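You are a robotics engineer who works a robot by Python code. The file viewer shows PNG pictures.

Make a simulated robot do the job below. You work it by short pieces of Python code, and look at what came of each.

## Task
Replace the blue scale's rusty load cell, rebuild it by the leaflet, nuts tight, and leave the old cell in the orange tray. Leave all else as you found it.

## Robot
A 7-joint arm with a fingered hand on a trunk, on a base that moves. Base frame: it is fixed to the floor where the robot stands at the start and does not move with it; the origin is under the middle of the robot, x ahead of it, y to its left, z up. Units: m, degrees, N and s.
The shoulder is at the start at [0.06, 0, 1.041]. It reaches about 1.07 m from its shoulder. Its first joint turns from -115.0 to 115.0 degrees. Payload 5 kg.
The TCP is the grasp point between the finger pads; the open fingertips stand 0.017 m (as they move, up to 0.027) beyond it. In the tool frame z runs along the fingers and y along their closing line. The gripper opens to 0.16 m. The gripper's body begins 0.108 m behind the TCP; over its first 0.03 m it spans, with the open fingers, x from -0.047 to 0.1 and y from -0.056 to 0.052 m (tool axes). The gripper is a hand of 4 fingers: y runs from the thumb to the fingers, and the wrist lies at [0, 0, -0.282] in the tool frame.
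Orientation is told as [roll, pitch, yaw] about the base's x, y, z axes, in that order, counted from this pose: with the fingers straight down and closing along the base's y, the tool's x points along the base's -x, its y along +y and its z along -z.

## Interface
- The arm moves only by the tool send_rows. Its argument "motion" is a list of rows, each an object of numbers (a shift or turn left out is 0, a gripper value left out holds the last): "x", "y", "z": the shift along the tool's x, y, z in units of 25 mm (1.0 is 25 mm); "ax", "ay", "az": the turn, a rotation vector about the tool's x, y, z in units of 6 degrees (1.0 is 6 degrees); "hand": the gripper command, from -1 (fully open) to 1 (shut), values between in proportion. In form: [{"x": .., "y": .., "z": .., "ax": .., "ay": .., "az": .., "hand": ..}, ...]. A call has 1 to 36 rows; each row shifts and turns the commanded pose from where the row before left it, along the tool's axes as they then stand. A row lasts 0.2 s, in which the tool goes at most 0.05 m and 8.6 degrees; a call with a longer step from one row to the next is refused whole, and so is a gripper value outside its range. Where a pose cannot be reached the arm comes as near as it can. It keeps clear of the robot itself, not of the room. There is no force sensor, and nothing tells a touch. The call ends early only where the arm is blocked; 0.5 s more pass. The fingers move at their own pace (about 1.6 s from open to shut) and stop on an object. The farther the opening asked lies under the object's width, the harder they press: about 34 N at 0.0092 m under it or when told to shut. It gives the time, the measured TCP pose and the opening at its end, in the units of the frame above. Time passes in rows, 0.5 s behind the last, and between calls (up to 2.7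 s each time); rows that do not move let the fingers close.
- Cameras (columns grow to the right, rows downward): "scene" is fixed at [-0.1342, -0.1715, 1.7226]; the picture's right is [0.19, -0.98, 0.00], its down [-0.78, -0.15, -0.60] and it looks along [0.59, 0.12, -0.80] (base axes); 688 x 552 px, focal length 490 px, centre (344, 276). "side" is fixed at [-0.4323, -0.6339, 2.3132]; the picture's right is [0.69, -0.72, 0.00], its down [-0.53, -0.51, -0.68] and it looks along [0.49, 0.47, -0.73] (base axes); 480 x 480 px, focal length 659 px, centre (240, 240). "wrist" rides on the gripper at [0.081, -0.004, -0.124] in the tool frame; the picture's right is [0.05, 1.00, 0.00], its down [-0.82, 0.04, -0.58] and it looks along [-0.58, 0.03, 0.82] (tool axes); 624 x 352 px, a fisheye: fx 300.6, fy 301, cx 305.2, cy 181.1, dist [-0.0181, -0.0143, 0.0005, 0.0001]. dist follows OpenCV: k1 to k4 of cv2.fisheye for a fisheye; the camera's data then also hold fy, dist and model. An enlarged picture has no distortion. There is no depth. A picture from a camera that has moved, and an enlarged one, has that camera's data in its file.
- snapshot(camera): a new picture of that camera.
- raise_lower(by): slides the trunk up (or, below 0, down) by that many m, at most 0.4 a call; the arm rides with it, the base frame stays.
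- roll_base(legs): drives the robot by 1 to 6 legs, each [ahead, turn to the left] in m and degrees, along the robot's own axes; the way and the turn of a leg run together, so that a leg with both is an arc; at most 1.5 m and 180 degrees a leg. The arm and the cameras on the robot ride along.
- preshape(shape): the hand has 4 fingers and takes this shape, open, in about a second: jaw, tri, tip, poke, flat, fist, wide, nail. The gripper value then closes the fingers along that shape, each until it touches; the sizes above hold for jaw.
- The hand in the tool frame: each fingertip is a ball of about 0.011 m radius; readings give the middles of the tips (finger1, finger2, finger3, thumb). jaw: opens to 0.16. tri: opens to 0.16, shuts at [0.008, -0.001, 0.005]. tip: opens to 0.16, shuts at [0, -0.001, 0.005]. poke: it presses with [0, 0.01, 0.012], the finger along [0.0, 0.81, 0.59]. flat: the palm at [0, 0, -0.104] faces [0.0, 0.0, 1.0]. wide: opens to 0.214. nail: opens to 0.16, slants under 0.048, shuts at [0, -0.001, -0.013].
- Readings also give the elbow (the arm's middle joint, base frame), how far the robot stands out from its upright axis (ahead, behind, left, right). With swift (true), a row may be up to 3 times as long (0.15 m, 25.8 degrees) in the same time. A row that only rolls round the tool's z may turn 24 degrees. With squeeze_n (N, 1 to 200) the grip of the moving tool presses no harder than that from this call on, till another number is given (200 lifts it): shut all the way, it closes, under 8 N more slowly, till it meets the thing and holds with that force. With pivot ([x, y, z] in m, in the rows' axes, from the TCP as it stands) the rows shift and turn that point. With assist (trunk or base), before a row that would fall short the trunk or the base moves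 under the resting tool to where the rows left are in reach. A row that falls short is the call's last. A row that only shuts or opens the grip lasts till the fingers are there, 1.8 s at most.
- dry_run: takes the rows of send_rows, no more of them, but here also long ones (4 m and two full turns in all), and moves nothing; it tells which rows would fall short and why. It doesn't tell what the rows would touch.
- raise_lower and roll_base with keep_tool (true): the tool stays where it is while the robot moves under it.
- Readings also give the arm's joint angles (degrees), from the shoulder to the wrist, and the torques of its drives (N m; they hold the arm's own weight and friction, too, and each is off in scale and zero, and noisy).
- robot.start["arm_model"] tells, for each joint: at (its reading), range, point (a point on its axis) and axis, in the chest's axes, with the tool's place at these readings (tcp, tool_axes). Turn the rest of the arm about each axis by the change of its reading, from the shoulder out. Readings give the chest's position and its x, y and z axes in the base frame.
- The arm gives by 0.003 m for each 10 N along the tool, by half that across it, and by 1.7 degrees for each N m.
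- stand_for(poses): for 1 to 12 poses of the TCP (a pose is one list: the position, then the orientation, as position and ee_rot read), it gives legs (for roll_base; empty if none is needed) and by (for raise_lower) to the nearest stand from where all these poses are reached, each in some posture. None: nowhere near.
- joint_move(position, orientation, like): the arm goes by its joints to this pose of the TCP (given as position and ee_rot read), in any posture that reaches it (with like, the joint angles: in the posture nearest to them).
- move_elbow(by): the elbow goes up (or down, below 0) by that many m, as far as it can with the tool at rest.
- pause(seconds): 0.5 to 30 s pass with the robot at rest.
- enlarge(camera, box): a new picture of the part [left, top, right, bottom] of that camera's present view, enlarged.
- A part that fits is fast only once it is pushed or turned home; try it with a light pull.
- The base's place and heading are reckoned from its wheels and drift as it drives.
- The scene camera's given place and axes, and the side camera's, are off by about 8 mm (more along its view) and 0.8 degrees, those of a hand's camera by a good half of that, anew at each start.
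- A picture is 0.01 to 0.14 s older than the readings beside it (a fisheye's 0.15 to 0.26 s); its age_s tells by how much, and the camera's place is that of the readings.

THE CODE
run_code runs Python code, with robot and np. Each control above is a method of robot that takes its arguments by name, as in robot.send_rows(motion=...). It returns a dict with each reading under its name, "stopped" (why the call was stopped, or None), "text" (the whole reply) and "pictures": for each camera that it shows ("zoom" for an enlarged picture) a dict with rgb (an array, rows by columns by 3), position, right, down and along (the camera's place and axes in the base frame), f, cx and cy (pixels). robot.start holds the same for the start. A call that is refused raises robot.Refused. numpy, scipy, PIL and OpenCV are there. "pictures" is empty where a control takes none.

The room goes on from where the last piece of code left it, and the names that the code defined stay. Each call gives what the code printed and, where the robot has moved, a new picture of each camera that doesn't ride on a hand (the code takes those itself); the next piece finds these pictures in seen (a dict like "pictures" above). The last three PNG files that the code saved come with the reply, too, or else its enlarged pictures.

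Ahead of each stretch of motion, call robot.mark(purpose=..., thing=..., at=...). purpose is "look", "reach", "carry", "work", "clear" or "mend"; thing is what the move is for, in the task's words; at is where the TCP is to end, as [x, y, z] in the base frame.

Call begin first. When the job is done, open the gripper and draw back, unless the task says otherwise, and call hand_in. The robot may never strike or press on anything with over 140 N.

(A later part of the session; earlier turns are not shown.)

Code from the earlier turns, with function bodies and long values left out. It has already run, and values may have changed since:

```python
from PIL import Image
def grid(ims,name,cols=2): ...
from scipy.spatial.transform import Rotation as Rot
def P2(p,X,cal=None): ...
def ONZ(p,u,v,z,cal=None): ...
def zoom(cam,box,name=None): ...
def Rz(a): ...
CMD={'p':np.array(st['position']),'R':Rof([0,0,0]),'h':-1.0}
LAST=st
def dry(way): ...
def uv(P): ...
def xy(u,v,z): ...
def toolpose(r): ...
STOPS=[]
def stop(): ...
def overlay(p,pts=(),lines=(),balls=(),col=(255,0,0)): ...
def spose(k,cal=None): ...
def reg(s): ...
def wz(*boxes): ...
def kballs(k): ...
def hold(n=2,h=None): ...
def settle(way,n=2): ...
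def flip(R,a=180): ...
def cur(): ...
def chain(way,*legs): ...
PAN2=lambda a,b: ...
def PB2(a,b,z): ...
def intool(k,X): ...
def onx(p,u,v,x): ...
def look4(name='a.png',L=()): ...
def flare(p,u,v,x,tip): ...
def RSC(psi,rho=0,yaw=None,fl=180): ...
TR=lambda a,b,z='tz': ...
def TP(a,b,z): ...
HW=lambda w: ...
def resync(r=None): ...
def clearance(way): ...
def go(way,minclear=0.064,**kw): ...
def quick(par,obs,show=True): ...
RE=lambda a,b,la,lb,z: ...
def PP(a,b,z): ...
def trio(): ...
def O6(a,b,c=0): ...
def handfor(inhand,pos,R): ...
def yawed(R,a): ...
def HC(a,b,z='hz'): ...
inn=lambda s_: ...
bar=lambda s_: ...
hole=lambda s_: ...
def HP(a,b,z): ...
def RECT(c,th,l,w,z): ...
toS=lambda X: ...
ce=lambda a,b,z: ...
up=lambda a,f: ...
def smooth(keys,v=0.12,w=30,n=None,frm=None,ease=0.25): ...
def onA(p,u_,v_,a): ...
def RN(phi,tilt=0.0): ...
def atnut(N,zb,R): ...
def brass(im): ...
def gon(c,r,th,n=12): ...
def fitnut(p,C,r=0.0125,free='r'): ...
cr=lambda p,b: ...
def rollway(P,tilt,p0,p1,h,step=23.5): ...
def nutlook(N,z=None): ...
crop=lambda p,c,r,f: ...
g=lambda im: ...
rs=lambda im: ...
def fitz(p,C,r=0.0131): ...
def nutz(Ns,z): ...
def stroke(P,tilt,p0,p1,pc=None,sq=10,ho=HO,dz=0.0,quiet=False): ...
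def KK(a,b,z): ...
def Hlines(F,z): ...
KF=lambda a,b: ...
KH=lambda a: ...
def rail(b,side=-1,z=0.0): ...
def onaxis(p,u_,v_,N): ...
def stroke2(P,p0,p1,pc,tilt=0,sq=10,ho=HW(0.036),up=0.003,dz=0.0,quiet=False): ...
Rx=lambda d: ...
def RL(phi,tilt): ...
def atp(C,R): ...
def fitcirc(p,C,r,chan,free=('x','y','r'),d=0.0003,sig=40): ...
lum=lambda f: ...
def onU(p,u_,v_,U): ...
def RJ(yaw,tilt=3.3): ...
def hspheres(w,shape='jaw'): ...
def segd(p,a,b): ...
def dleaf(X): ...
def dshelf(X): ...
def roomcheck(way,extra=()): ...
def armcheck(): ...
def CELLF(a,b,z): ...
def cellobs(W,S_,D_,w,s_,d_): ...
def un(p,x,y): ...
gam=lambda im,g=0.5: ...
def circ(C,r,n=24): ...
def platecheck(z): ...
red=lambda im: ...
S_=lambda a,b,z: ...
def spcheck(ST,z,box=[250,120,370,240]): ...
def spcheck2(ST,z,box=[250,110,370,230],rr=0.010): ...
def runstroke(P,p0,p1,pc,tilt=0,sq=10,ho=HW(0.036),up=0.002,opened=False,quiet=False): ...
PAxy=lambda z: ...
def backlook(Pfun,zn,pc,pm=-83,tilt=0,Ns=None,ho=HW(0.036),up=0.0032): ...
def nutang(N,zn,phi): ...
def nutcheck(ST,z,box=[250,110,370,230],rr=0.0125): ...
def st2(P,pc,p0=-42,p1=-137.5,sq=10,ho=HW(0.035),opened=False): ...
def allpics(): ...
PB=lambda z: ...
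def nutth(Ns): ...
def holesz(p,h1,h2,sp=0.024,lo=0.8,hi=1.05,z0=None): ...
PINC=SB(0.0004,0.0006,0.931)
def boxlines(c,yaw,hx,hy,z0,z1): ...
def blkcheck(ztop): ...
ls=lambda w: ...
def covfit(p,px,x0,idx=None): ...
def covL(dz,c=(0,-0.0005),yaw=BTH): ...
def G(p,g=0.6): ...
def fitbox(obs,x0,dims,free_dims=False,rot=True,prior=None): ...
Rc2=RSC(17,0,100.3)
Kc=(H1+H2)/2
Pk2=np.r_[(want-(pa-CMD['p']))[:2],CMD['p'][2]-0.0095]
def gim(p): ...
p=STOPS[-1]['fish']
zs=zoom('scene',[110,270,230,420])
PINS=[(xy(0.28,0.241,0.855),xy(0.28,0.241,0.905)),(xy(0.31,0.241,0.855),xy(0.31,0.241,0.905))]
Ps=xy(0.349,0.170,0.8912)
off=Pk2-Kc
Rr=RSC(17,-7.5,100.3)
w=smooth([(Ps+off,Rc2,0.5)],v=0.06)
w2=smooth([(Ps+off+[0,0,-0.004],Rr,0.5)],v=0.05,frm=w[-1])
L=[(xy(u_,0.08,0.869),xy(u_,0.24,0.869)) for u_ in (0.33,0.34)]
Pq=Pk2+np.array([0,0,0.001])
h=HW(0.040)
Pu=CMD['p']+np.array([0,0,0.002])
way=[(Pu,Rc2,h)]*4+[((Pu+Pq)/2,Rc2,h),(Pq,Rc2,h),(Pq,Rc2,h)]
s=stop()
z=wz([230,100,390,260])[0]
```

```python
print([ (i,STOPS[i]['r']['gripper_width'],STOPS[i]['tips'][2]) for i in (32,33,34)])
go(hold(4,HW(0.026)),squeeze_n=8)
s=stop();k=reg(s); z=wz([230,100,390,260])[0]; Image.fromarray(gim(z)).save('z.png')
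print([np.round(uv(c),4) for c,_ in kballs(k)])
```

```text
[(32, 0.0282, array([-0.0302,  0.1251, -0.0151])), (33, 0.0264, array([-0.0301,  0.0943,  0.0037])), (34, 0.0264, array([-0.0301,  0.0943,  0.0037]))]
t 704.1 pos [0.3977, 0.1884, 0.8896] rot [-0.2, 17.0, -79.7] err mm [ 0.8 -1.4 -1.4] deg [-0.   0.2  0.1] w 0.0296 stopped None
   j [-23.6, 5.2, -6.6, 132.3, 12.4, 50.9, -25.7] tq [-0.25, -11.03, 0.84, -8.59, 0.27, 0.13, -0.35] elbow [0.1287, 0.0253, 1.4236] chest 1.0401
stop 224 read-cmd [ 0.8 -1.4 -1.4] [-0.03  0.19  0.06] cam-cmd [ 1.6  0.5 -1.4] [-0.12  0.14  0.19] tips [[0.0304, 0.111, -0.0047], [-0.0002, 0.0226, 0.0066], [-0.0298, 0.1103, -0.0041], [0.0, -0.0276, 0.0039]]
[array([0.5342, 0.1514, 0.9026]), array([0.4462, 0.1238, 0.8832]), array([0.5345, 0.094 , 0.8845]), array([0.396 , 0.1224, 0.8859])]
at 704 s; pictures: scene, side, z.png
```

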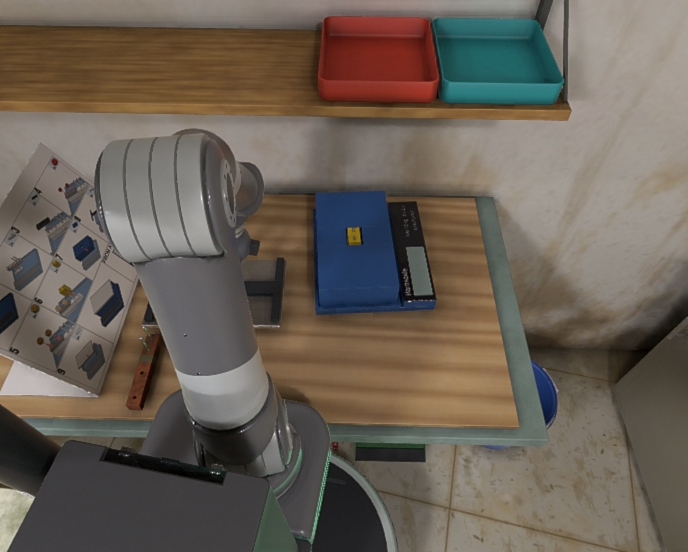

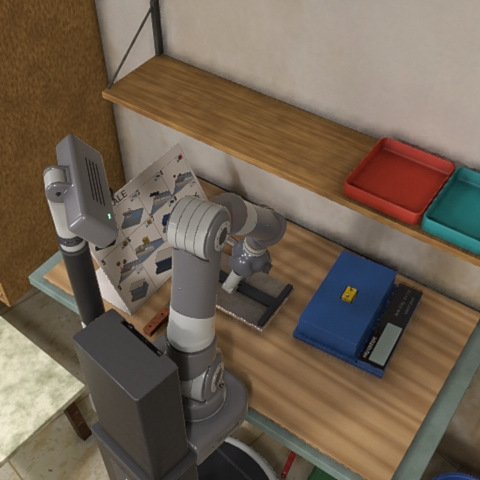

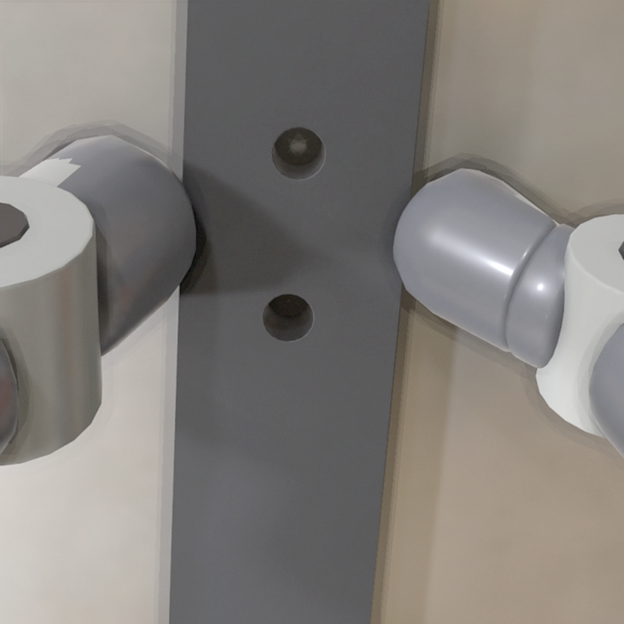

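```python
p=z; h1,h2=holesz(z,(298,153),(288,317)); Kn=(h1+h2)/2; print(uv(h1),uv(h2),uv(Kn))
dK=xy(0.348,0.170,0)-xy(*uv(Kn)[:2],0)
Pe=CMD['p']+dK+np.array([0,0,0.0013]); Rs=RSC(17,-1,100.3)
P0_=CMD['p'].copy()
robot.mark(purpose='mend',thing='black carrier',at=Pe.tolist())
hh=CMD['h']
Pm=P0_+dK*0.68+np.array([0,0,0.0013])+xy(0,0.004,0)-xy(0,0,0)
way=smooth([(P0_+dK*0.08+[0,0,0.0013],Rs,hh),(Pm,Rs,hh)],v=0.04)
go(settle(way,1))
s=stop();k=reg(s); z,z2=wz([230,100,390,260],[120,0,470,350]); 
L=[(xy(u_,0.08,0.869),xy(u_,0.26,0.869)) for u_ in (0.333,0.504)]
grid([gim(z),overlay(z2,lines=L)],'z.png')
print([np.round(uv(c),4) for c,_ in kballs(k)])
```

```text
[0.42178058 0.13475337 0.88009259] [0.42232526 0.11075955 0.88009259] [0.42205292 0.12275646 0.88009259]
t 707.0 pos [0.3419, 0.2183, 0.8922] rot [0.9, 16.9, -79.5] err mm [ 0.6  1.1 -0.1] deg [-0.1  0.1 -0.1] w 0.0263 stopped None
   j [-27.6, -1.3, -2.5, 139.4, 13.8, 46.0, -17.0] tq [-0.82, -7.34, 1.33, -8.0, 0.26, 0.34, -0.35] elbow [0.0881, 0.015, 1.4273] chest 1.0401
stop 225 read-cmd [ 0.6  1.1 -0.1] [-0.12  0.12 -0.06] cam-cmd [ 0.6  1.8 -0.1] [-0.1  -0.02  0.08] tips [[0.0296, 0.114, -0.0061], [-0.0002, 0.0226, 0.0066], [-0.0294, 0.1184, -0.0078], [0.0004, -0.0257, 0.0038]]
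[array([0.4863, 0.1882, 0.9085]), array([0.3957, 0.1619, 0.8862]), array([0.4919, 0.1313, 0.893 ]), array([0.3474, 0.1609, 0.8883])]
at 707 s; pictures: scene, side, z.png
```

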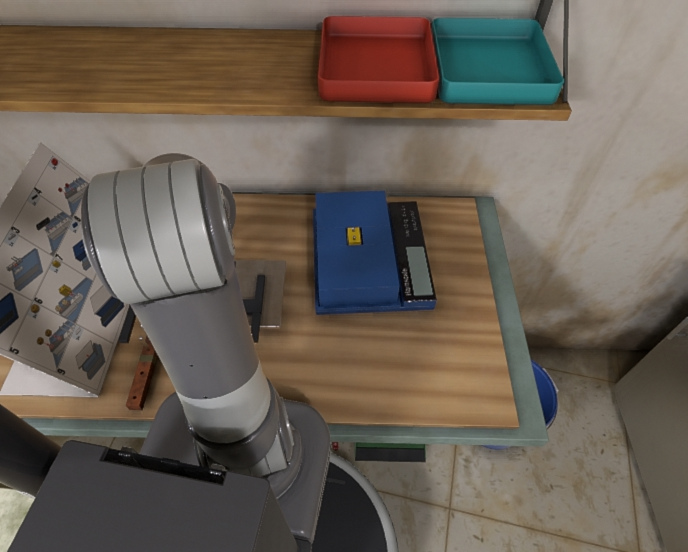

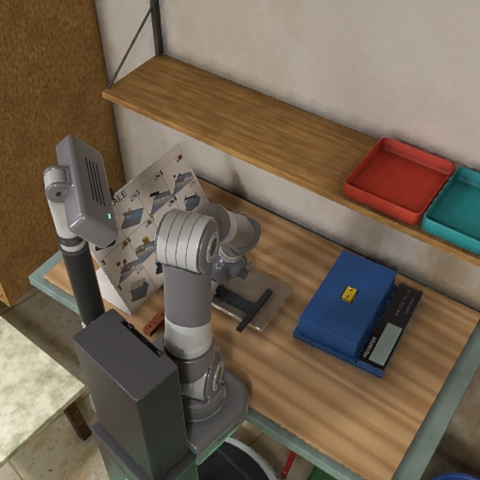

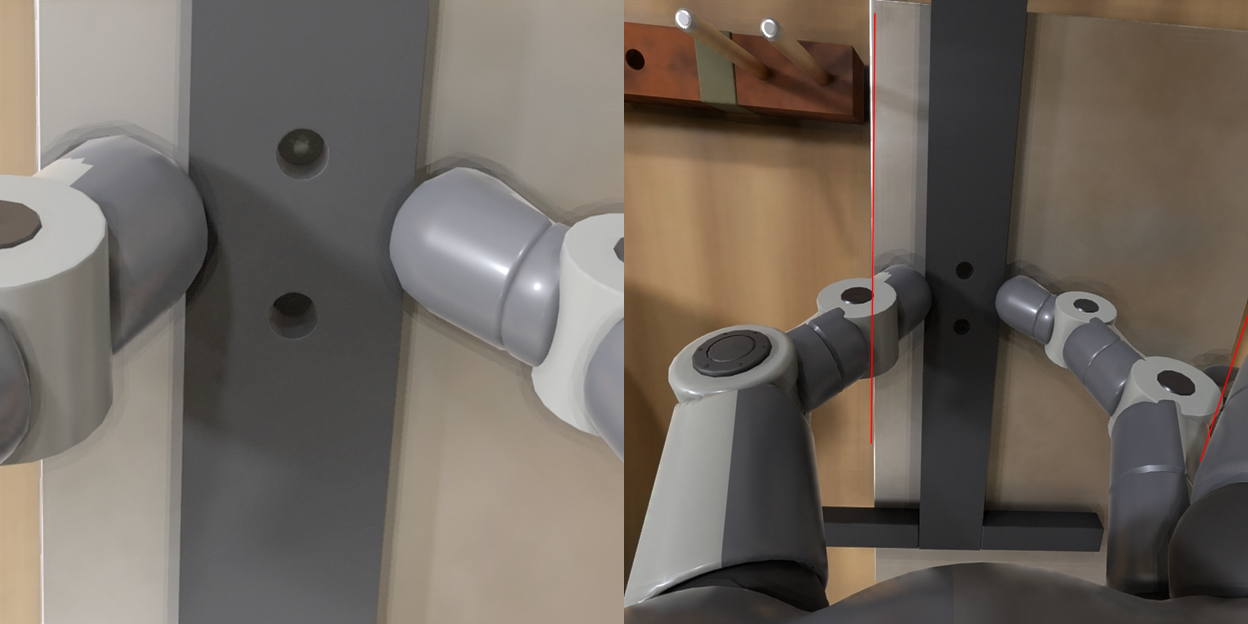

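```python
h1,h2=holesz(z,(302,153),(293,315)); Kn=(h1+h2)/2; print(uv(h1),uv(h2),uv(Kn))
dK=xy(0.3475,0.170,0)-xy(*uv(Kn)[:2],0)
Pe=CMD['p']+dK
Rr=RSC(17,-7,100.3)
Kt=xy(0.3475,0.170,0.881)
# tips' midpoint over the bar centre
mid=Rr@np.array([0,-0.0012,0.005]); Pr=np.array([Kt[0]-mid[0],Kt[1]-mid[1],0.8868])+np.array([-0.0006,-0.001,0])
print(Pe,Pr)
robot.mark(purpose='mend',thing='black carrier',at=Pr.tolist())
hh=CMD['h']; ho=HW(0.040)
w1=smooth([(Pe,Rs,hh)],v=0.04)
w1=w1+[(Pe,Rs,hh),(Pe,Rs,ho),(Pe,Rs,ho)]
w2=smooth([(Pr,Rr,ho)],v=0.02,w=10,frm=w1[-1])
dry(w1+w2)
go(settle(w1+w2,1))
s=stop();k=reg(s); z,z2=wz([230,100,390,260],[120,0,470,350]); 
grid([gim(z),overlay(z2,lines=L)],'z.png')
print([np.round(uv(c),4) for c,_ in kballs(k)])
```

```text
[0.3719694  0.17258643 0.88068616] [0.37262271 0.14859532 0.88068616] [0.37229606 0.16059087 0.88068616]
[0.31527716 0.22240316 0.8923    ] [0.31530761 0.22217258 0.8868    ]
every row is in reach
fingertips at the last pose, as now bent (base frame): [[0.421, 0.269, 0.913], [0.339, 0.229, 0.882], [0.437, 0.213, 0.898], [0.291, 0.219, 0.878]]
t 710.8 pos [0.3171, 0.2231, 0.886] rot [6.8, 16.9, -77.8] err mm [ 1.8  0.9 -0.8] deg [-0.1  0.5 -0.1] w 0.0416 stopped None
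   j [-29.5, -6.7, -0.1, 146.6, 18.4, 36.2, -13.8] tq [-0.16, -5.8, 0.84, -9.13, 0.04, 0.03, -0.28] elbow [0.054, -0.0033, 1.4281] chest 1.0401
stop 226 read-cmd [ 1.8  0.9 -0.8] [-0.08  0.49 -0.08] cam-cmd [ 1.6  1.4 -0.5] [-0.09  0.46  0.16] tips [[0.0302, 0.1253, -0.0149], [-0.0002, 0.0312, 0.0061], [-0.0302, 0.1227, -0.0129], [0.0001, -0.0328, 0.0047]]
[array([0.4707, 0.195 , 0.9233]), array([0.3809, 0.1706, 0.8838]), array([0.4713, 0.1378, 0.9036]), array([0.3171, 0.1695, 0.878 ])]
at 711 s; pictures: scene, side, z.png
```

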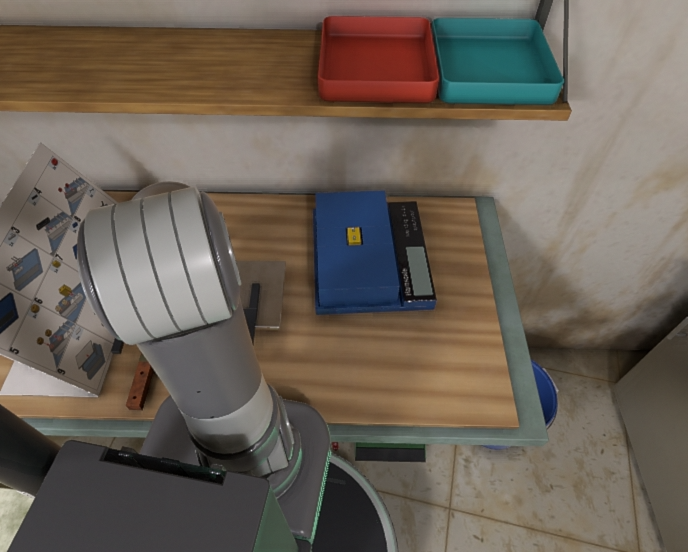

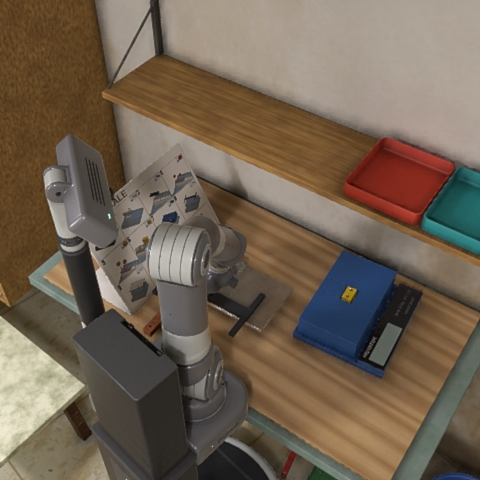

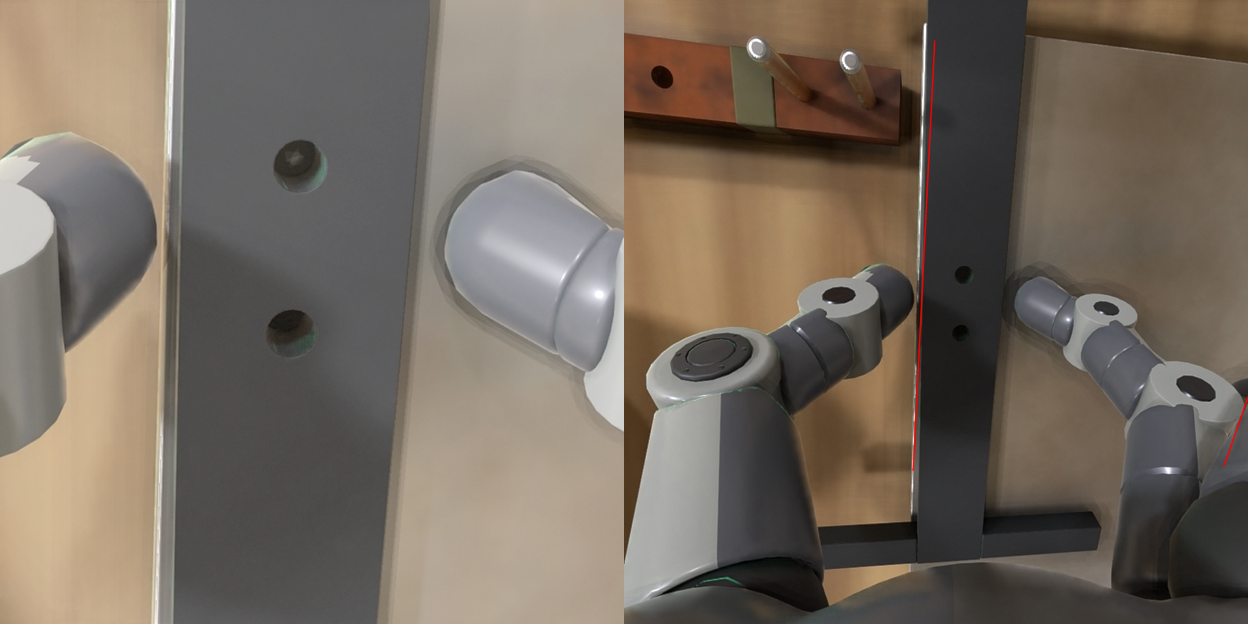

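```python
h1,h2=holesz(z,(300,166),(291,333)); Kn=(h1+h2)/2; print(uv(h1),uv(h2),uv(Kn))
z3=wz([250,120,330,200])[0]
Ls=[(xy(u_,0.14,0.869),xy(u_,0.2,0.869)) for u_ in (0.330,0.333)]
grid([gim(z3),overlay(z3,lines=Ls)],'z.png')
for px in [(180,100),(176,400),(173,600)]: print('near top',np.round(uv(ONZ(z,*px,0.881)),4))
for px in [(430,20),(400,400),(380,600)]: print('far top',np.round(uv(ONZ(z,*px,0.881)),4))
```

```text
[0.34833683 0.18051295 0.88053661] [0.34903539 0.15652312 0.88053661] [0.34868611 0.16851803 0.88053661]
near top [0.3317 0.1884 0.881 ]
near top [0.3332 0.1459 0.881 ]
near top [0.3343 0.113  0.881 ]
far top [0.3639 0.2009 0.881 ]
far top [0.3659 0.1469 0.881 ]
far top [0.3665 0.1131 0.881 ]
at 711 s; pictures: z.png
```

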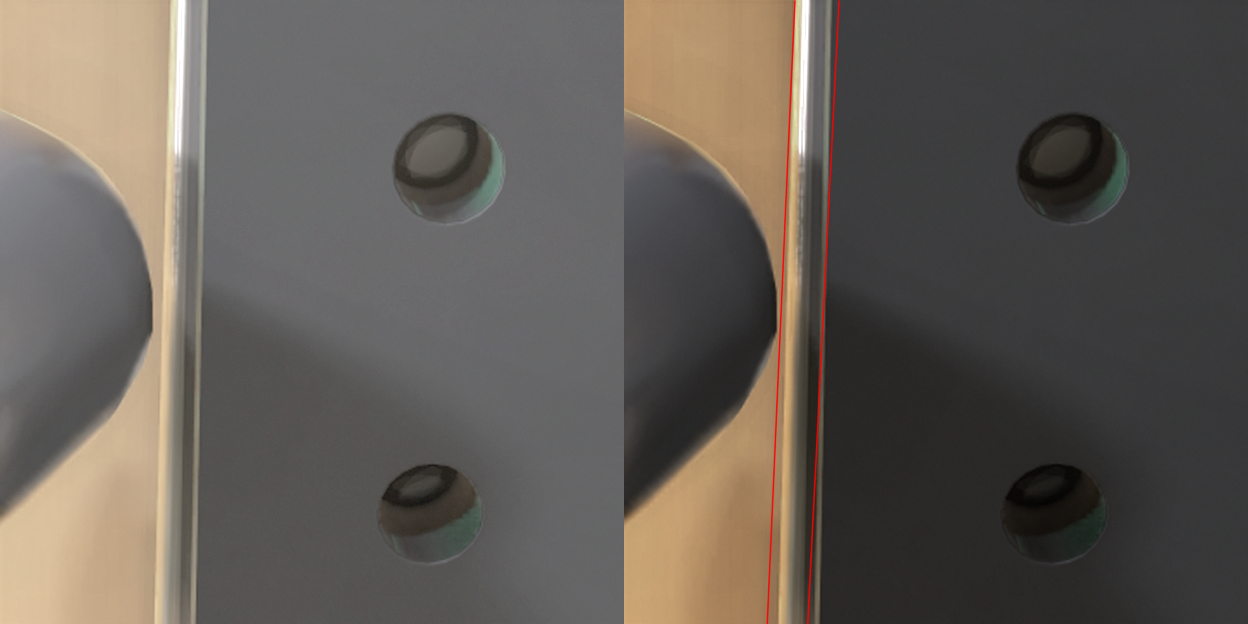

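```python
Pg=CMD['p']+xy(-0.0028,-0.001,0)-xy(0,0,0)+np.array([0,0,-0.001])
robot.mark(purpose='reach',thing='black carrier',at=Pg.tolist())
go([(Pg,Rr,ho),(Pg,Rr,ho)]+[(Pg,Rr,1.0)]*3,squeeze_n=25)
s=stop();k=reg(s); z,z2=wz([230,100,390,260],[120,0,470,350]); 
grid([gim(z),overlay(z2,lines=L)],'z.png')
print([np.round(uv(c),4) for c,_ in kballs(k)])
```

```text
t 711.2 pos [0.3171, 0.2231, 0.8861] rot [6.8, 16.9, -77.8] err mm [4.4 2.4 0.3] deg [-0.1  0.5 -0.1] w 0.0412 stopped None
   j [-29.5, -6.7, -0.1, 146.6, 18.3, 36.3, -13.8] tq [-0.13, -5.74, 0.81, -9.25, 0.0, 0.02, -0.32] elbow [0.054, -0.0033, 1.4281] chest 1.0401
stop 227 read-cmd [4.4 2.4 0.3] [-0.08  0.49 -0.08] cam-cmd [4.3 2.7 0.5] [-0.09  0.46  0.15] tips [[0.0302, 0.1253, -0.0149], [-0.0002, 0.0312, 0.0061], [-0.0302, 0.1227, -0.0129], [0.0001, -0.0328, 0.0047]]
[array([0.4707, 0.1949, 0.9234]), array([0.3809, 0.1706, 0.8839]), array([0.4713, 0.1378, 0.9036]), array([0.3172, 0.1694, 0.878 ])]
at 711 s; pictures: scene, side, z.png
```

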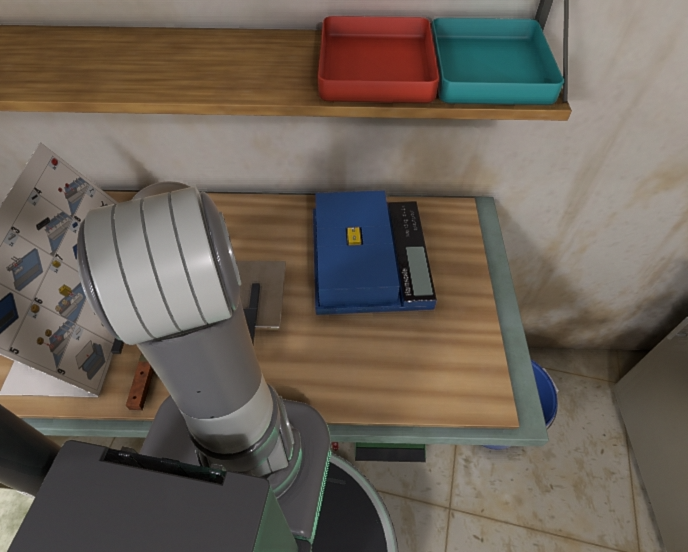

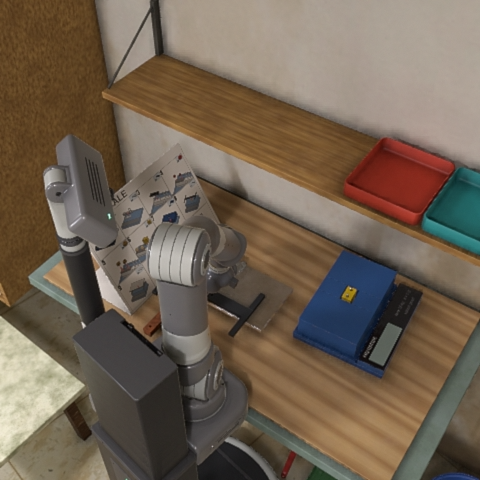

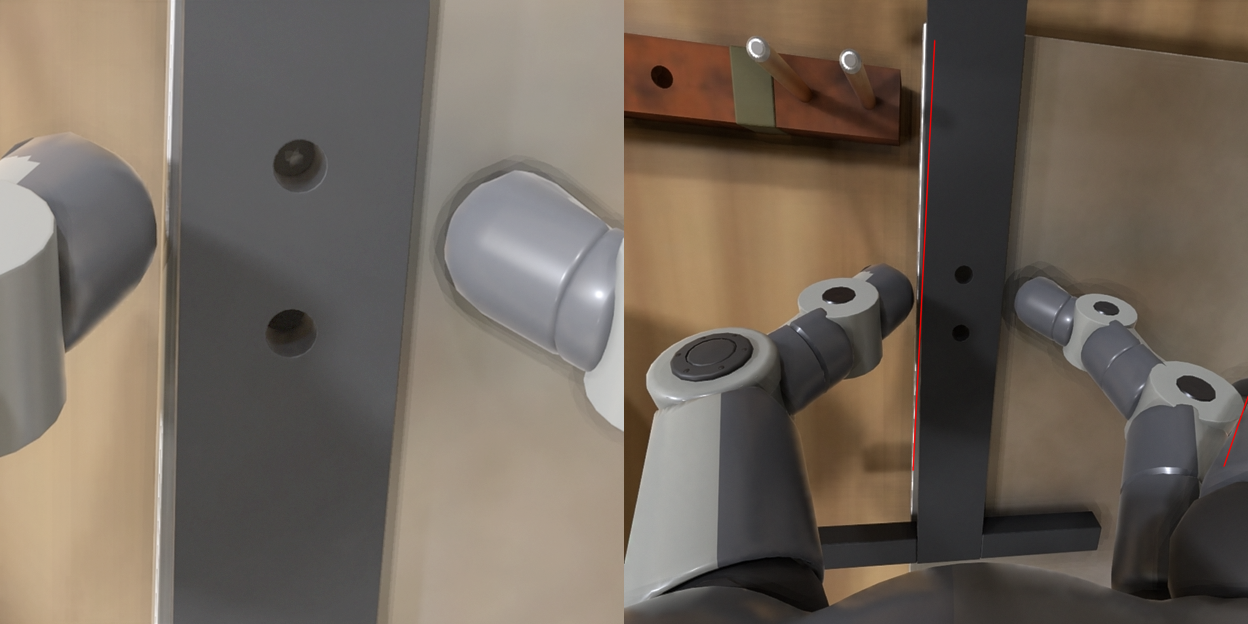

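```python
r=robot.dry_run(motion=[dict(x=0)]); print(r['text'])
tips=np.array(LAST['fingertips'])
for nm,(P_,R_) in dict(old=(Pr,Rr),new=(Pg,Rr),read=toolpose(LAST)).items(): print(nm,np.round(P_+tips@R_.T,4).tolist())
r=robot.dry_run(motion=[dict(z=-0.4)]); print(r['text'])
```

```text
every row is in reach
fingertips at the last pose, as now bent (base frame): [[0.433, 0.269, 0.923], [0.348, 0.23, 0.884], [0.443, 0.213, 0.904], [0.286, 0.219, 0.878]]
old [[0.4305, 0.268, 0.925], [0.3462, 0.2294, 0.8848], [0.4405, 0.2117, 0.9052], [0.2835, 0.2179, 0.8784]]
new [[0.4279, 0.2666, 0.924], [0.3436, 0.228, 0.8838], [0.4379, 0.2103, 0.9042], [0.281, 0.2165, 0.8774]]
read [[0.4327, 0.2688, 0.9232], [0.348, 0.2303, 0.8838], [0.4425, 0.2125, 0.9035], [0.2853, 0.2189, 0.8779]]
every row is in reach
fingertips at the last pose, as now bent (base frame): [[0.432, 0.266, 0.933], [0.348, 0.227, 0.893], [0.443, 0.21, 0.913], [0.285, 0.216, 0.888]]
at 711 s; pictures: scene, side
```

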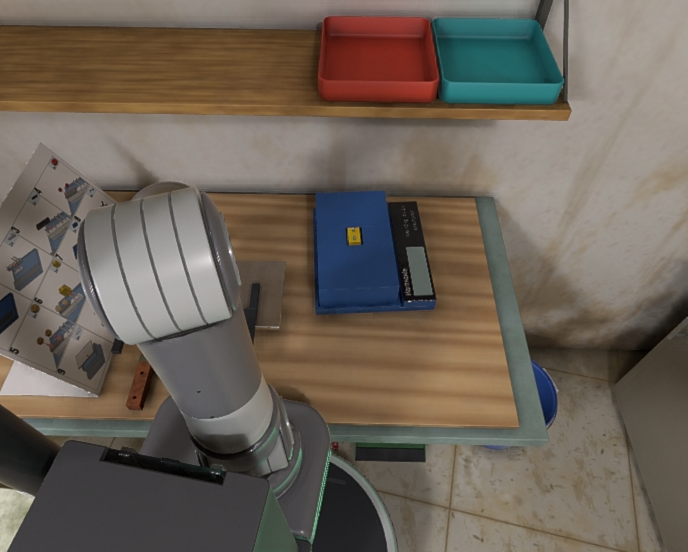

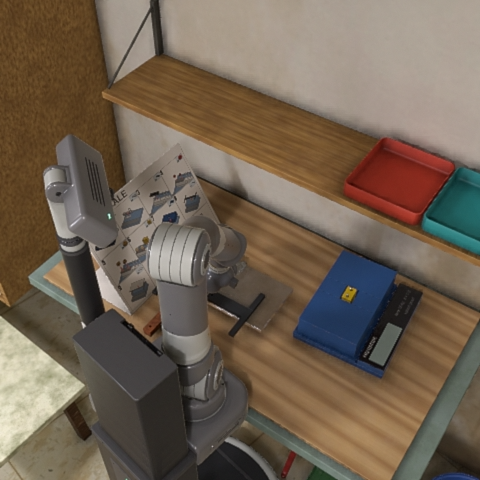

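```python
resync(); CMD['h']=ho
Rr=RSC(17,-5.7,100.6)
Pg=CMD['p']+xy(-0.0012,-0.001,0)-xy(0,0,0)+np.array([0,0,-0.0008])
way=[(Pg,Rr,ho),(Pg,Rr,ho)]+[(Pg,Rr,1.0)]*3
r=dry(way)
if 'every row' in r['text']:
    robot.mark(purpose='reach',thing='black carrier',at=Pg.tolist())
    go(way,squeeze_n=25)
    s=stop();k=reg(s); z,z2=wz([230,100,390,260],[120,0,470,350]); 
    grid([gim(z),overlay(z2,lines=L)],'z.png')
    print([np.round(uv(c),4) for c,_ in kballs(k)])
```

```text
every row is in reach
fingertips at the last pose, as now bent (base frame): [[0.432, 0.268, 0.921], [0.347, 0.23, 0.882], [0.442, 0.213, 0.901], [0.285, 0.217, 0.878]]
t 713.8 pos [0.3177, 0.2227, 0.8857] rot [6.8, 16.9, -77.1] err mm [1.6 0.8 0.4] deg [ 0.2 -0.8  0.3] w 0.0295 stopped None
   j [-29.5, -6.5, -0.3, 146.4, 18.3, 36.6, -14.6] tq [-0.51, -3.91, 1.09, -6.46, -0.01, 0.55, -0.33] elbow [0.0535, -0.0019, 1.429] chest 1.04
stop 228 read-cmd [1.6 0.8 0.4] [ 0.16 -0.79  0.32] cam-cmd [1.4 1.9 2. ] [ 0.15 -0.8   0.26] tips [[0.0299, 0.1155, -0.0077], [-0.0001, 0.021, 0.0048], [-0.0309, 0.1139, -0.0066], [0.0002, -0.0277, 0.0027]]
[array([0.462 , 0.1976, 0.9156]), array([0.3712, 0.1702, 0.8843]), array([0.4641, 0.1398, 0.8967]), array([0.3226, 0.1686, 0.8809])]
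at 714 s; pictures: scene, side, z.png
```

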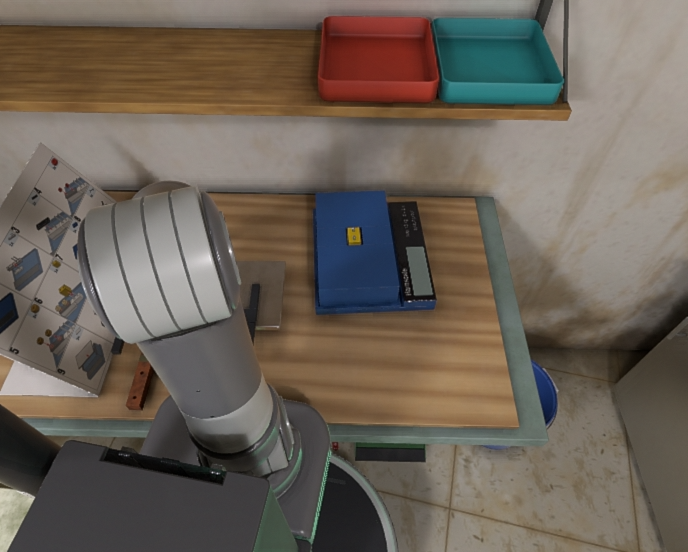

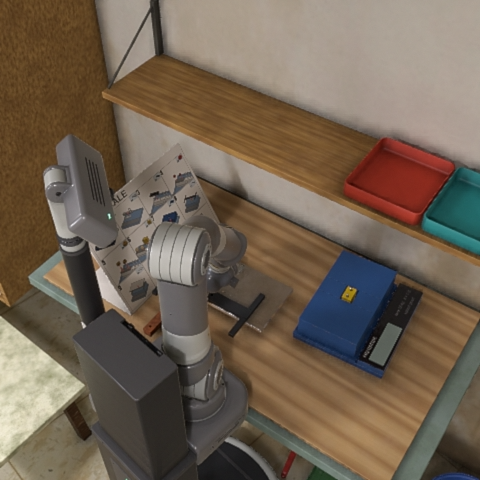

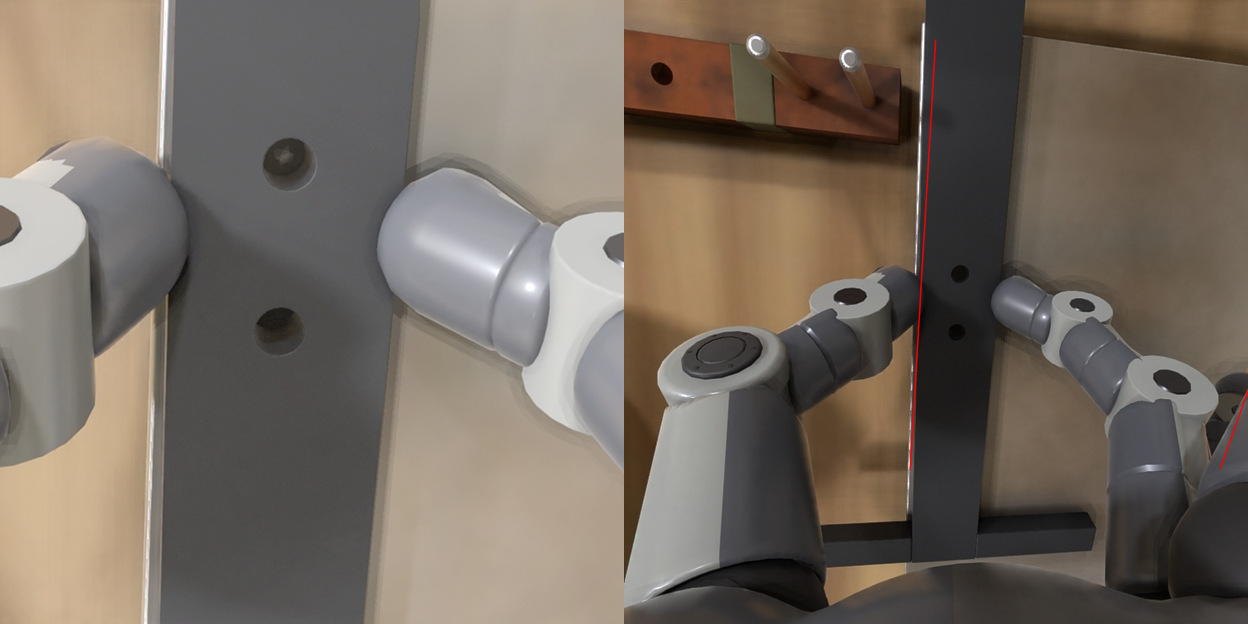

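```python
k0=k; zb=z
hb1,hb2=holesz(z,(289.5,164.5),(279,331.5)); print('before',np.round(uv(hb1),4),np.round(uv(hb2),4),np.round(intool(k,(hb1+hb2)/2),4))
Pl=Pg+np.array([0.0005,0,0.013])
robot.mark(purpose='carry',thing='black carrier',at=Pl.tolist())
way=[(Pg+np.array([0.0005*min(1,d/0.004),0,d]),Rr,1.0) for d in (0.001,0.002,0.003,0.0045,0.006,0.008,0.0105,0.013,0.013,0.013)]
go(way,squeeze_n=25)
s=stop();k=reg(s); z,z2=wz([230,100,390,260],[120,0,470,350]); 
grid([gim(z),z2['rgb']],'z.png')
print([np.round(uv(c),4) for c,_ in kballs(k)])
```

```text
before [0.3474 0.1804 0.8806] [0.348  0.1564 0.8806] [-0.0015 -0.0028  0.0054]
t 716.1 pos [0.3176, 0.2228, 0.8975] rot [6.3, 16.9, -77.3] err mm [ 1.   0.9 -0.8] deg [ 0.1 -0.3  0.3] w 0.0269 stopped None
   j [-34.3, -7.9, -4.9, 145.7, 14.9, 39.0, -12.2] tq [-0.41, -5.69, 0.83, -10.41, 0.29, -0.07, -0.36] elbow [0.0497, -0.0121, 1.4287] chest 1.0406
stop 229 read-cmd [ 1.   0.9 -0.8] [ 0.06 -0.32  0.26] cam-cmd [ 0.7  0.9 -0.9] [ 0.03 -0.39  0.34] tips [[0.0304, 0.095, 0.0058], [-0.0007, 0.0213, 0.0059], [-0.0302, 0.0935, 0.0035], [-0.0004, -0.0281, 0.0037]]
[array([0.4429, 0.2012, 0.9108]), array([0.3713, 0.1696, 0.8939]), array([0.4445, 0.1426, 0.8952]), array([0.322 , 0.1679, 0.8908])]
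at 716 s; pictures: scene, side, z.png
```

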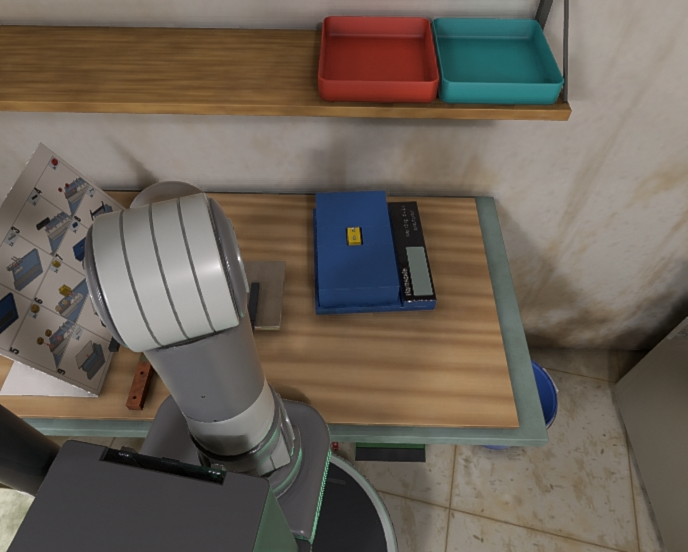

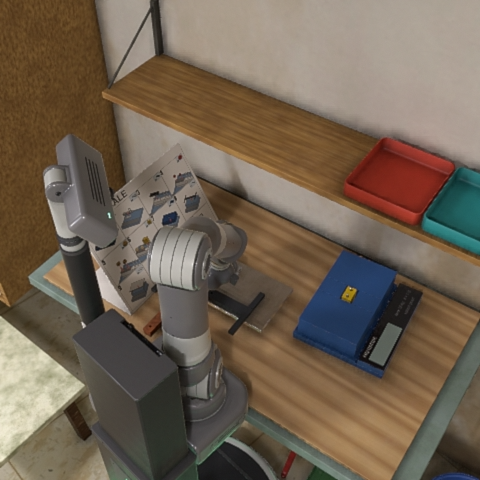

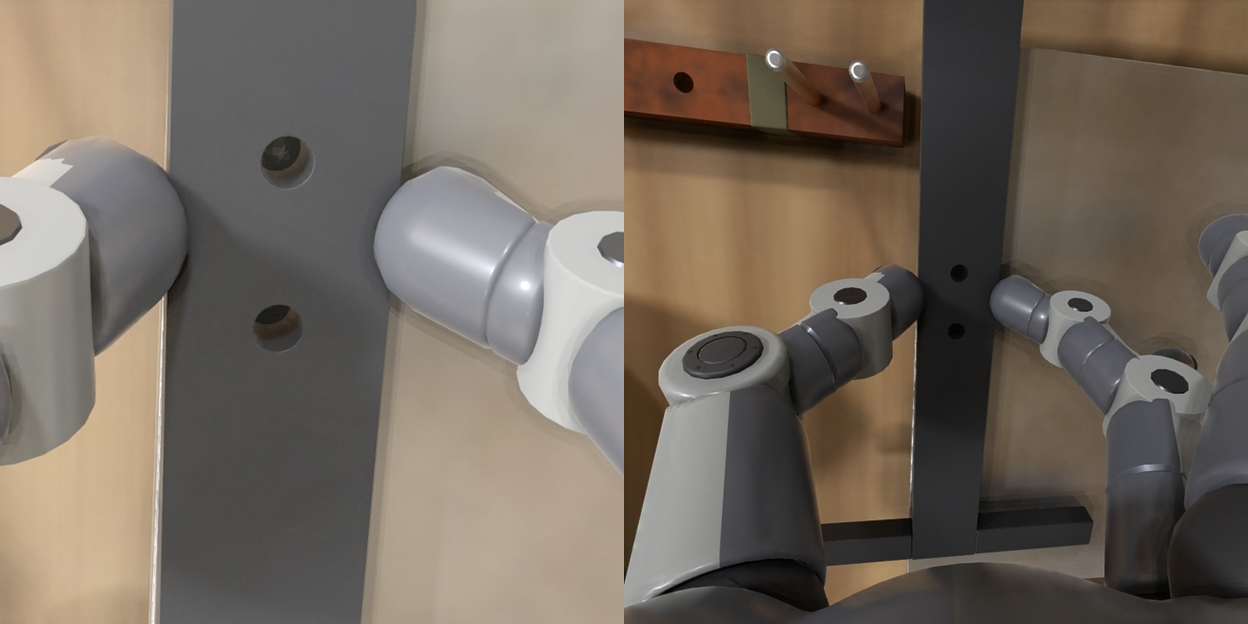

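```python
za,zb2,zc=wz([230,100,390,260],[230,240,400,340],[250,0,370,70])
grid([gim(za),gim(zb2),gim(zc)],'z.png',3)
ha1,ha2=holesz(za,(288,162),(277,328.5)); print(np.round(uv(ha1),4),np.round(uv(ha2),4),np.round(intool(k,(ha1+ha2)/2),4))
zs=zoom('scene',[90,250,300,380]); zd=zoom('side',[150,250,310,360])
grid([gim(zs),gim(zd)],'z2.png',2)
```

```text
[0.3469 0.1802 0.8909] [0.3475 0.1562 0.8909] [-0.0015 -0.003   0.0061]
at 716 s; pictures: z.png, z2.png
```

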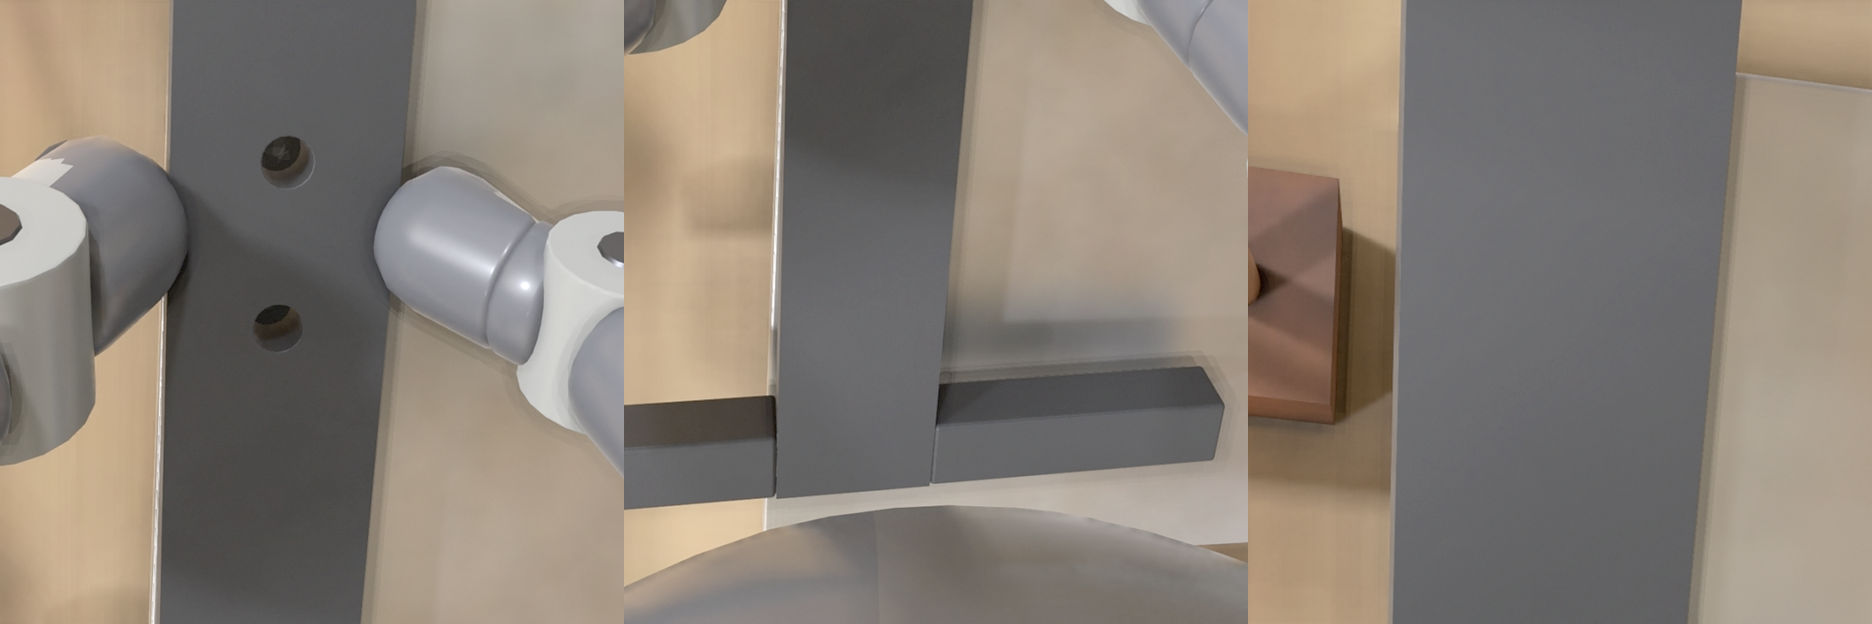

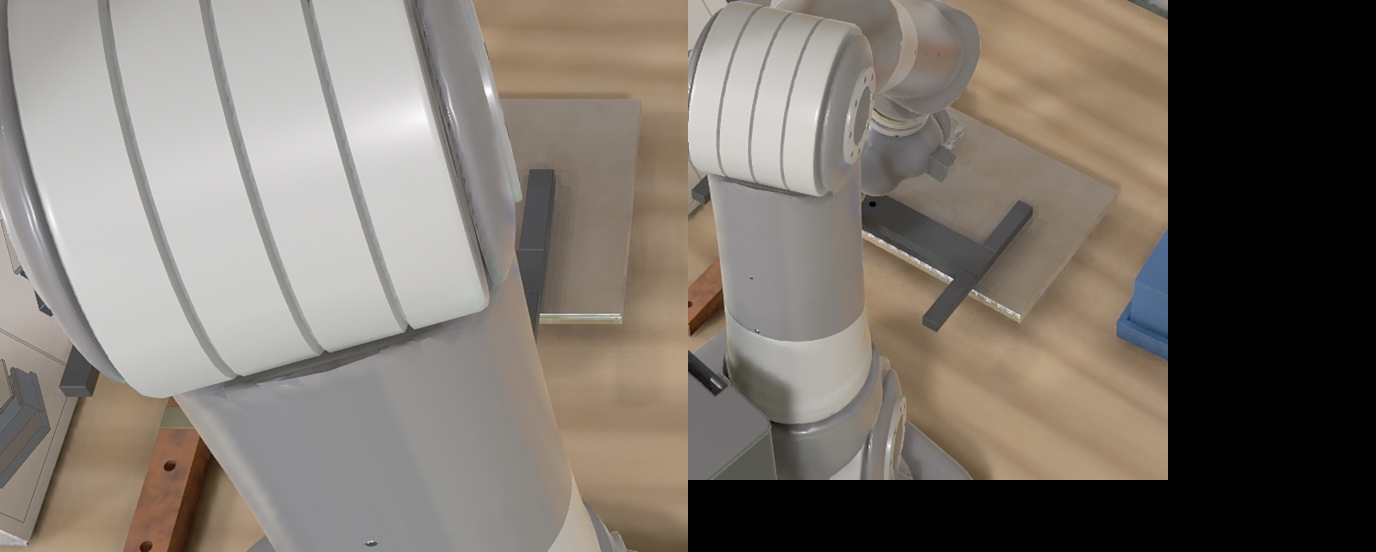

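```python
from scipy.optimize import least_squares
def KF(x):  # carrier frame: X along bar (to the left), Y toward the robot
    return x[:3], Rz(np.radians(100.8))@Rot.from_rotvec(x[3:6]).as_matrix()
obs=[(za,(0.012,0,0),(288,162)),(za,(-0.012,0,0),(277,328.5)),
 (zb2,(-0.1315,0.016,0),(153,497)),(zb2,(-0.1315,-0.016,0),(306,485)),(zb2,(-0.1315,-0.08,0),(589,459)),(zb2,(-0.1165,-0.08,0),(600,403)),(zb2,(-0.1165,-0.08,-0.012),(578,366)),(zb2,(-0.1165,-0.016,0),(314,423))]
edg=[(zc,0.016,(158,5)),(zc,0.016,(149,620)),(zc,-0.016,(494,5)),(zc,-0.016,(440,620)),(za,0.016,(172,10)),(za,-0.016,(416,10)),(za,0.016,(161,610)),(za,-0.016,(362,610))]
def res(x,free=False):
    c,R=KF(x); out=[]
    sx,sy=(x[6],x[7]) if free else (0,0)
    for p,X,px in obs:
        X=np.array(X,float)
        if abs(X[0])>0.1: X[0]+=np.sign(X[0])*sx
        if abs(X[1])>0.05: X[1]+=np.sign(X[1])*sy
        out+=list(P2(p,c+R@X)-np.array(px))
    for p,y,px in edg:
        A=P2(p,c+R@np.array([-0.02,y,0]));B=P2(p,c+R@np.array([0.08,y,0])); d=(B-A)/np.linalg.norm(B-A); e=np.array(px)-A; out.append(0.7*(e[0]*d[1]-e[1]*d[0]))
    return np.array(out)
x0=np.r_[(ha1+ha2)/2,0,0,0]
f=least_squares(res,x0,x_scale=0.001); print(np.round(uv(f.x[:3]),4),np.degrees(f.x[3:]),np.round(f.fun,1))
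f2_=least_squares(lambda x:res(x,True),np.r_[f.x,0,0],x_scale=0.001); print(np.round(uv(f2_.x[:3]),4),np.degrees(f2_.x[3:6]),f2_.x[6:],np.round(f2_.fun,1))
c_,R_=KF(f.x); F=lambda a,b,z_:c_+R_@np.array([a,b,z_])
grid([overlay(zs,lines=Hlines(F,0)),overlay(zd,lines=Hlines(F,0))],'z2.png',2)
```

```text
[0.3474 0.1677 0.8897] [2.3644108  0.82797424 0.24402173] [-0.3  1.8  0.9  1.  -3.6  0.1 -0.9 -1.6  4.  -0.9  4.2 -0.1  0.6 -4.4
 -3.7  2.7  3.9 -1.5 -1.1 -1.8  2.  -0.9 -1.7 -0.6]
[0.3474 0.1681 0.8906] [1.8302955  0.27615605 0.49351565] [ 0.00074374 -0.00146551] [ 0.2  0.1  1.9  0.  -0.9 -1.   1.5 -1.9  0.8  0.7  1.   1.9 -1.9 -3.1
 -1.5  3.1  1.2 -2.4 -0.8 -0.8  1.3 -0.1 -0.6  0.9]
at 716 s; pictures: z2.png
```

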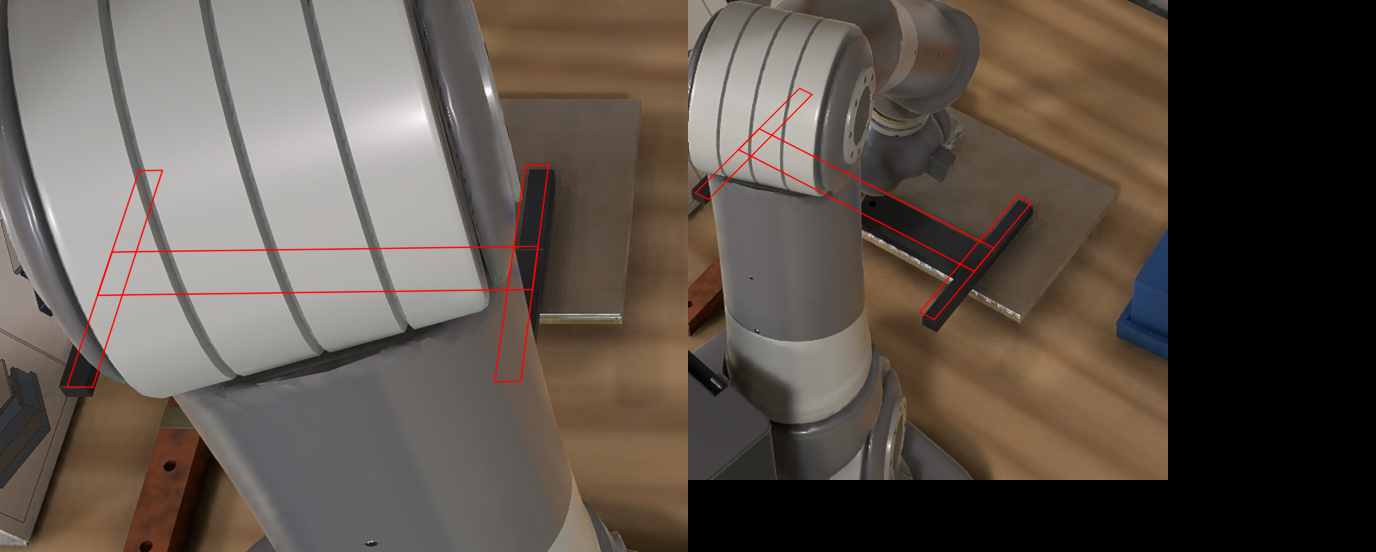

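```python
xk=np.r_[f2_.x[:3],np.radians([2.0,0.45,0.35])]
c_,R_=KF(xk); ph,Rh=spose(k)
K_in=(Rh.T@(c_-ph),Rh.T@R_); print(K_in[0])
pins_yaw=13.7
def handfor(c,yaw):
    Rk=Rz(np.radians(yaw)); R=Rk@K_in[1].T; return np.asarray(c)-R@K_in[0],R
print(PINC, uv(PINC))
Kpre=np.array([PINC[0],PINC[1],0.955])
Pp,Rp=handfor(Kpre,pins_yaw)
Pp=Pp-np.array([0.0005,0.001,0])
print(Pp,Rot.from_matrix(Rp@RSC(17,0,13.7).T).as_rotvec(degrees=True))
k1=(CMD['p']+xy(0.018,-0.008,0)-xy(0,0,0)+[0,0,0.035],Rr,1.0)
k2=(*handfor(xy(0.43,0.07,0.962),72),1.0)
k3=(*handfor(xy(0.505,-0.10,0.963),26),1.0)
way=smooth([k1,k2,k3,(Pp,Rp,1.0)],v=0.11,w=32)
print(len(way),clearance(way))
for P_,R__,h_ in way[::2]:
    C=np.array([P_+R__@(K_in[0]+K_in[1]@np.array([a*0.134,b*0.08,-0.012])) for a in(1,-1) for b in (1,-1)]); U=np.array([uv(c) for c in C])
    print(np.round(uv(P_),3),'minz %.3f minx %.3f maxv %.3f maxu %.3f'%(C[:,2].min(),C[:,0].min(),U[:,1].max(),U[:,0].max()))
r=dry(way)
```

```text
[-0.00169405 -0.00286015  0.00637907]
[ 0.55576238 -0.07294301  0.931     ] [ 0.53637119 -0.16278346  0.931     ]
[ 0.55541777 -0.07586745  0.9619293 ] [-7.72928087 -2.30628439 -0.27111746]
26 0.07694938416925222
[0.349 0.167 0.9  ] minz 0.877 minx 0.211 maxv 0.303 maxu 0.430
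[0.355 0.165 0.913] minz 0.890 minx 0.217 maxv 0.301 maxu 0.435
[0.367 0.159 0.934] minz 0.911 minx 0.230 maxv 0.295 maxu 0.447
[0.388 0.138 0.951] minz 0.929 minx 0.276 maxv 0.282 maxu 0.485
[0.413 0.1   0.965] minz 0.944 minx 0.288 maxv 0.254 maxu 0.530
[0.435 0.062 0.969] minz 0.950 minx 0.297 maxv 0.220 maxu 0.569
[0.453 0.025 0.969] minz 0.950 minx 0.305 maxv 0.181 maxu 0.599
[ 0.47  -0.014  0.97 ] minz 0.951 minx 0.316 maxv 0.134 maxu 0.623
[ 0.485 -0.055  0.97 ] minz 0.951 minx 0.332 maxv 0.082 maxu 0.641
[ 0.502 -0.094  0.97 ] minz 0.951 minx 0.354 maxv 0.026 maxu 0.654
[ 0.518 -0.129  0.968] minz 0.949 minx 0.378 maxv -0.022 maxu 0.665
[ 0.529 -0.153  0.964] minz 0.945 minx 0.396 maxv -0.055 maxu 0.672
[ 0.535 -0.164  0.962] minz 0.943 minx 0.405 maxv -0.072 maxu 0.675
every row is in reach
fingertips at the last pose, as now bent (base frame): [[0.606, -0.159, 0.981], [0.562, -0.096, 0.961], [0.551, -0.174, 0.964], [0.55, -0.049, 0.955]]
at 716 s; pictures: scene, side
```

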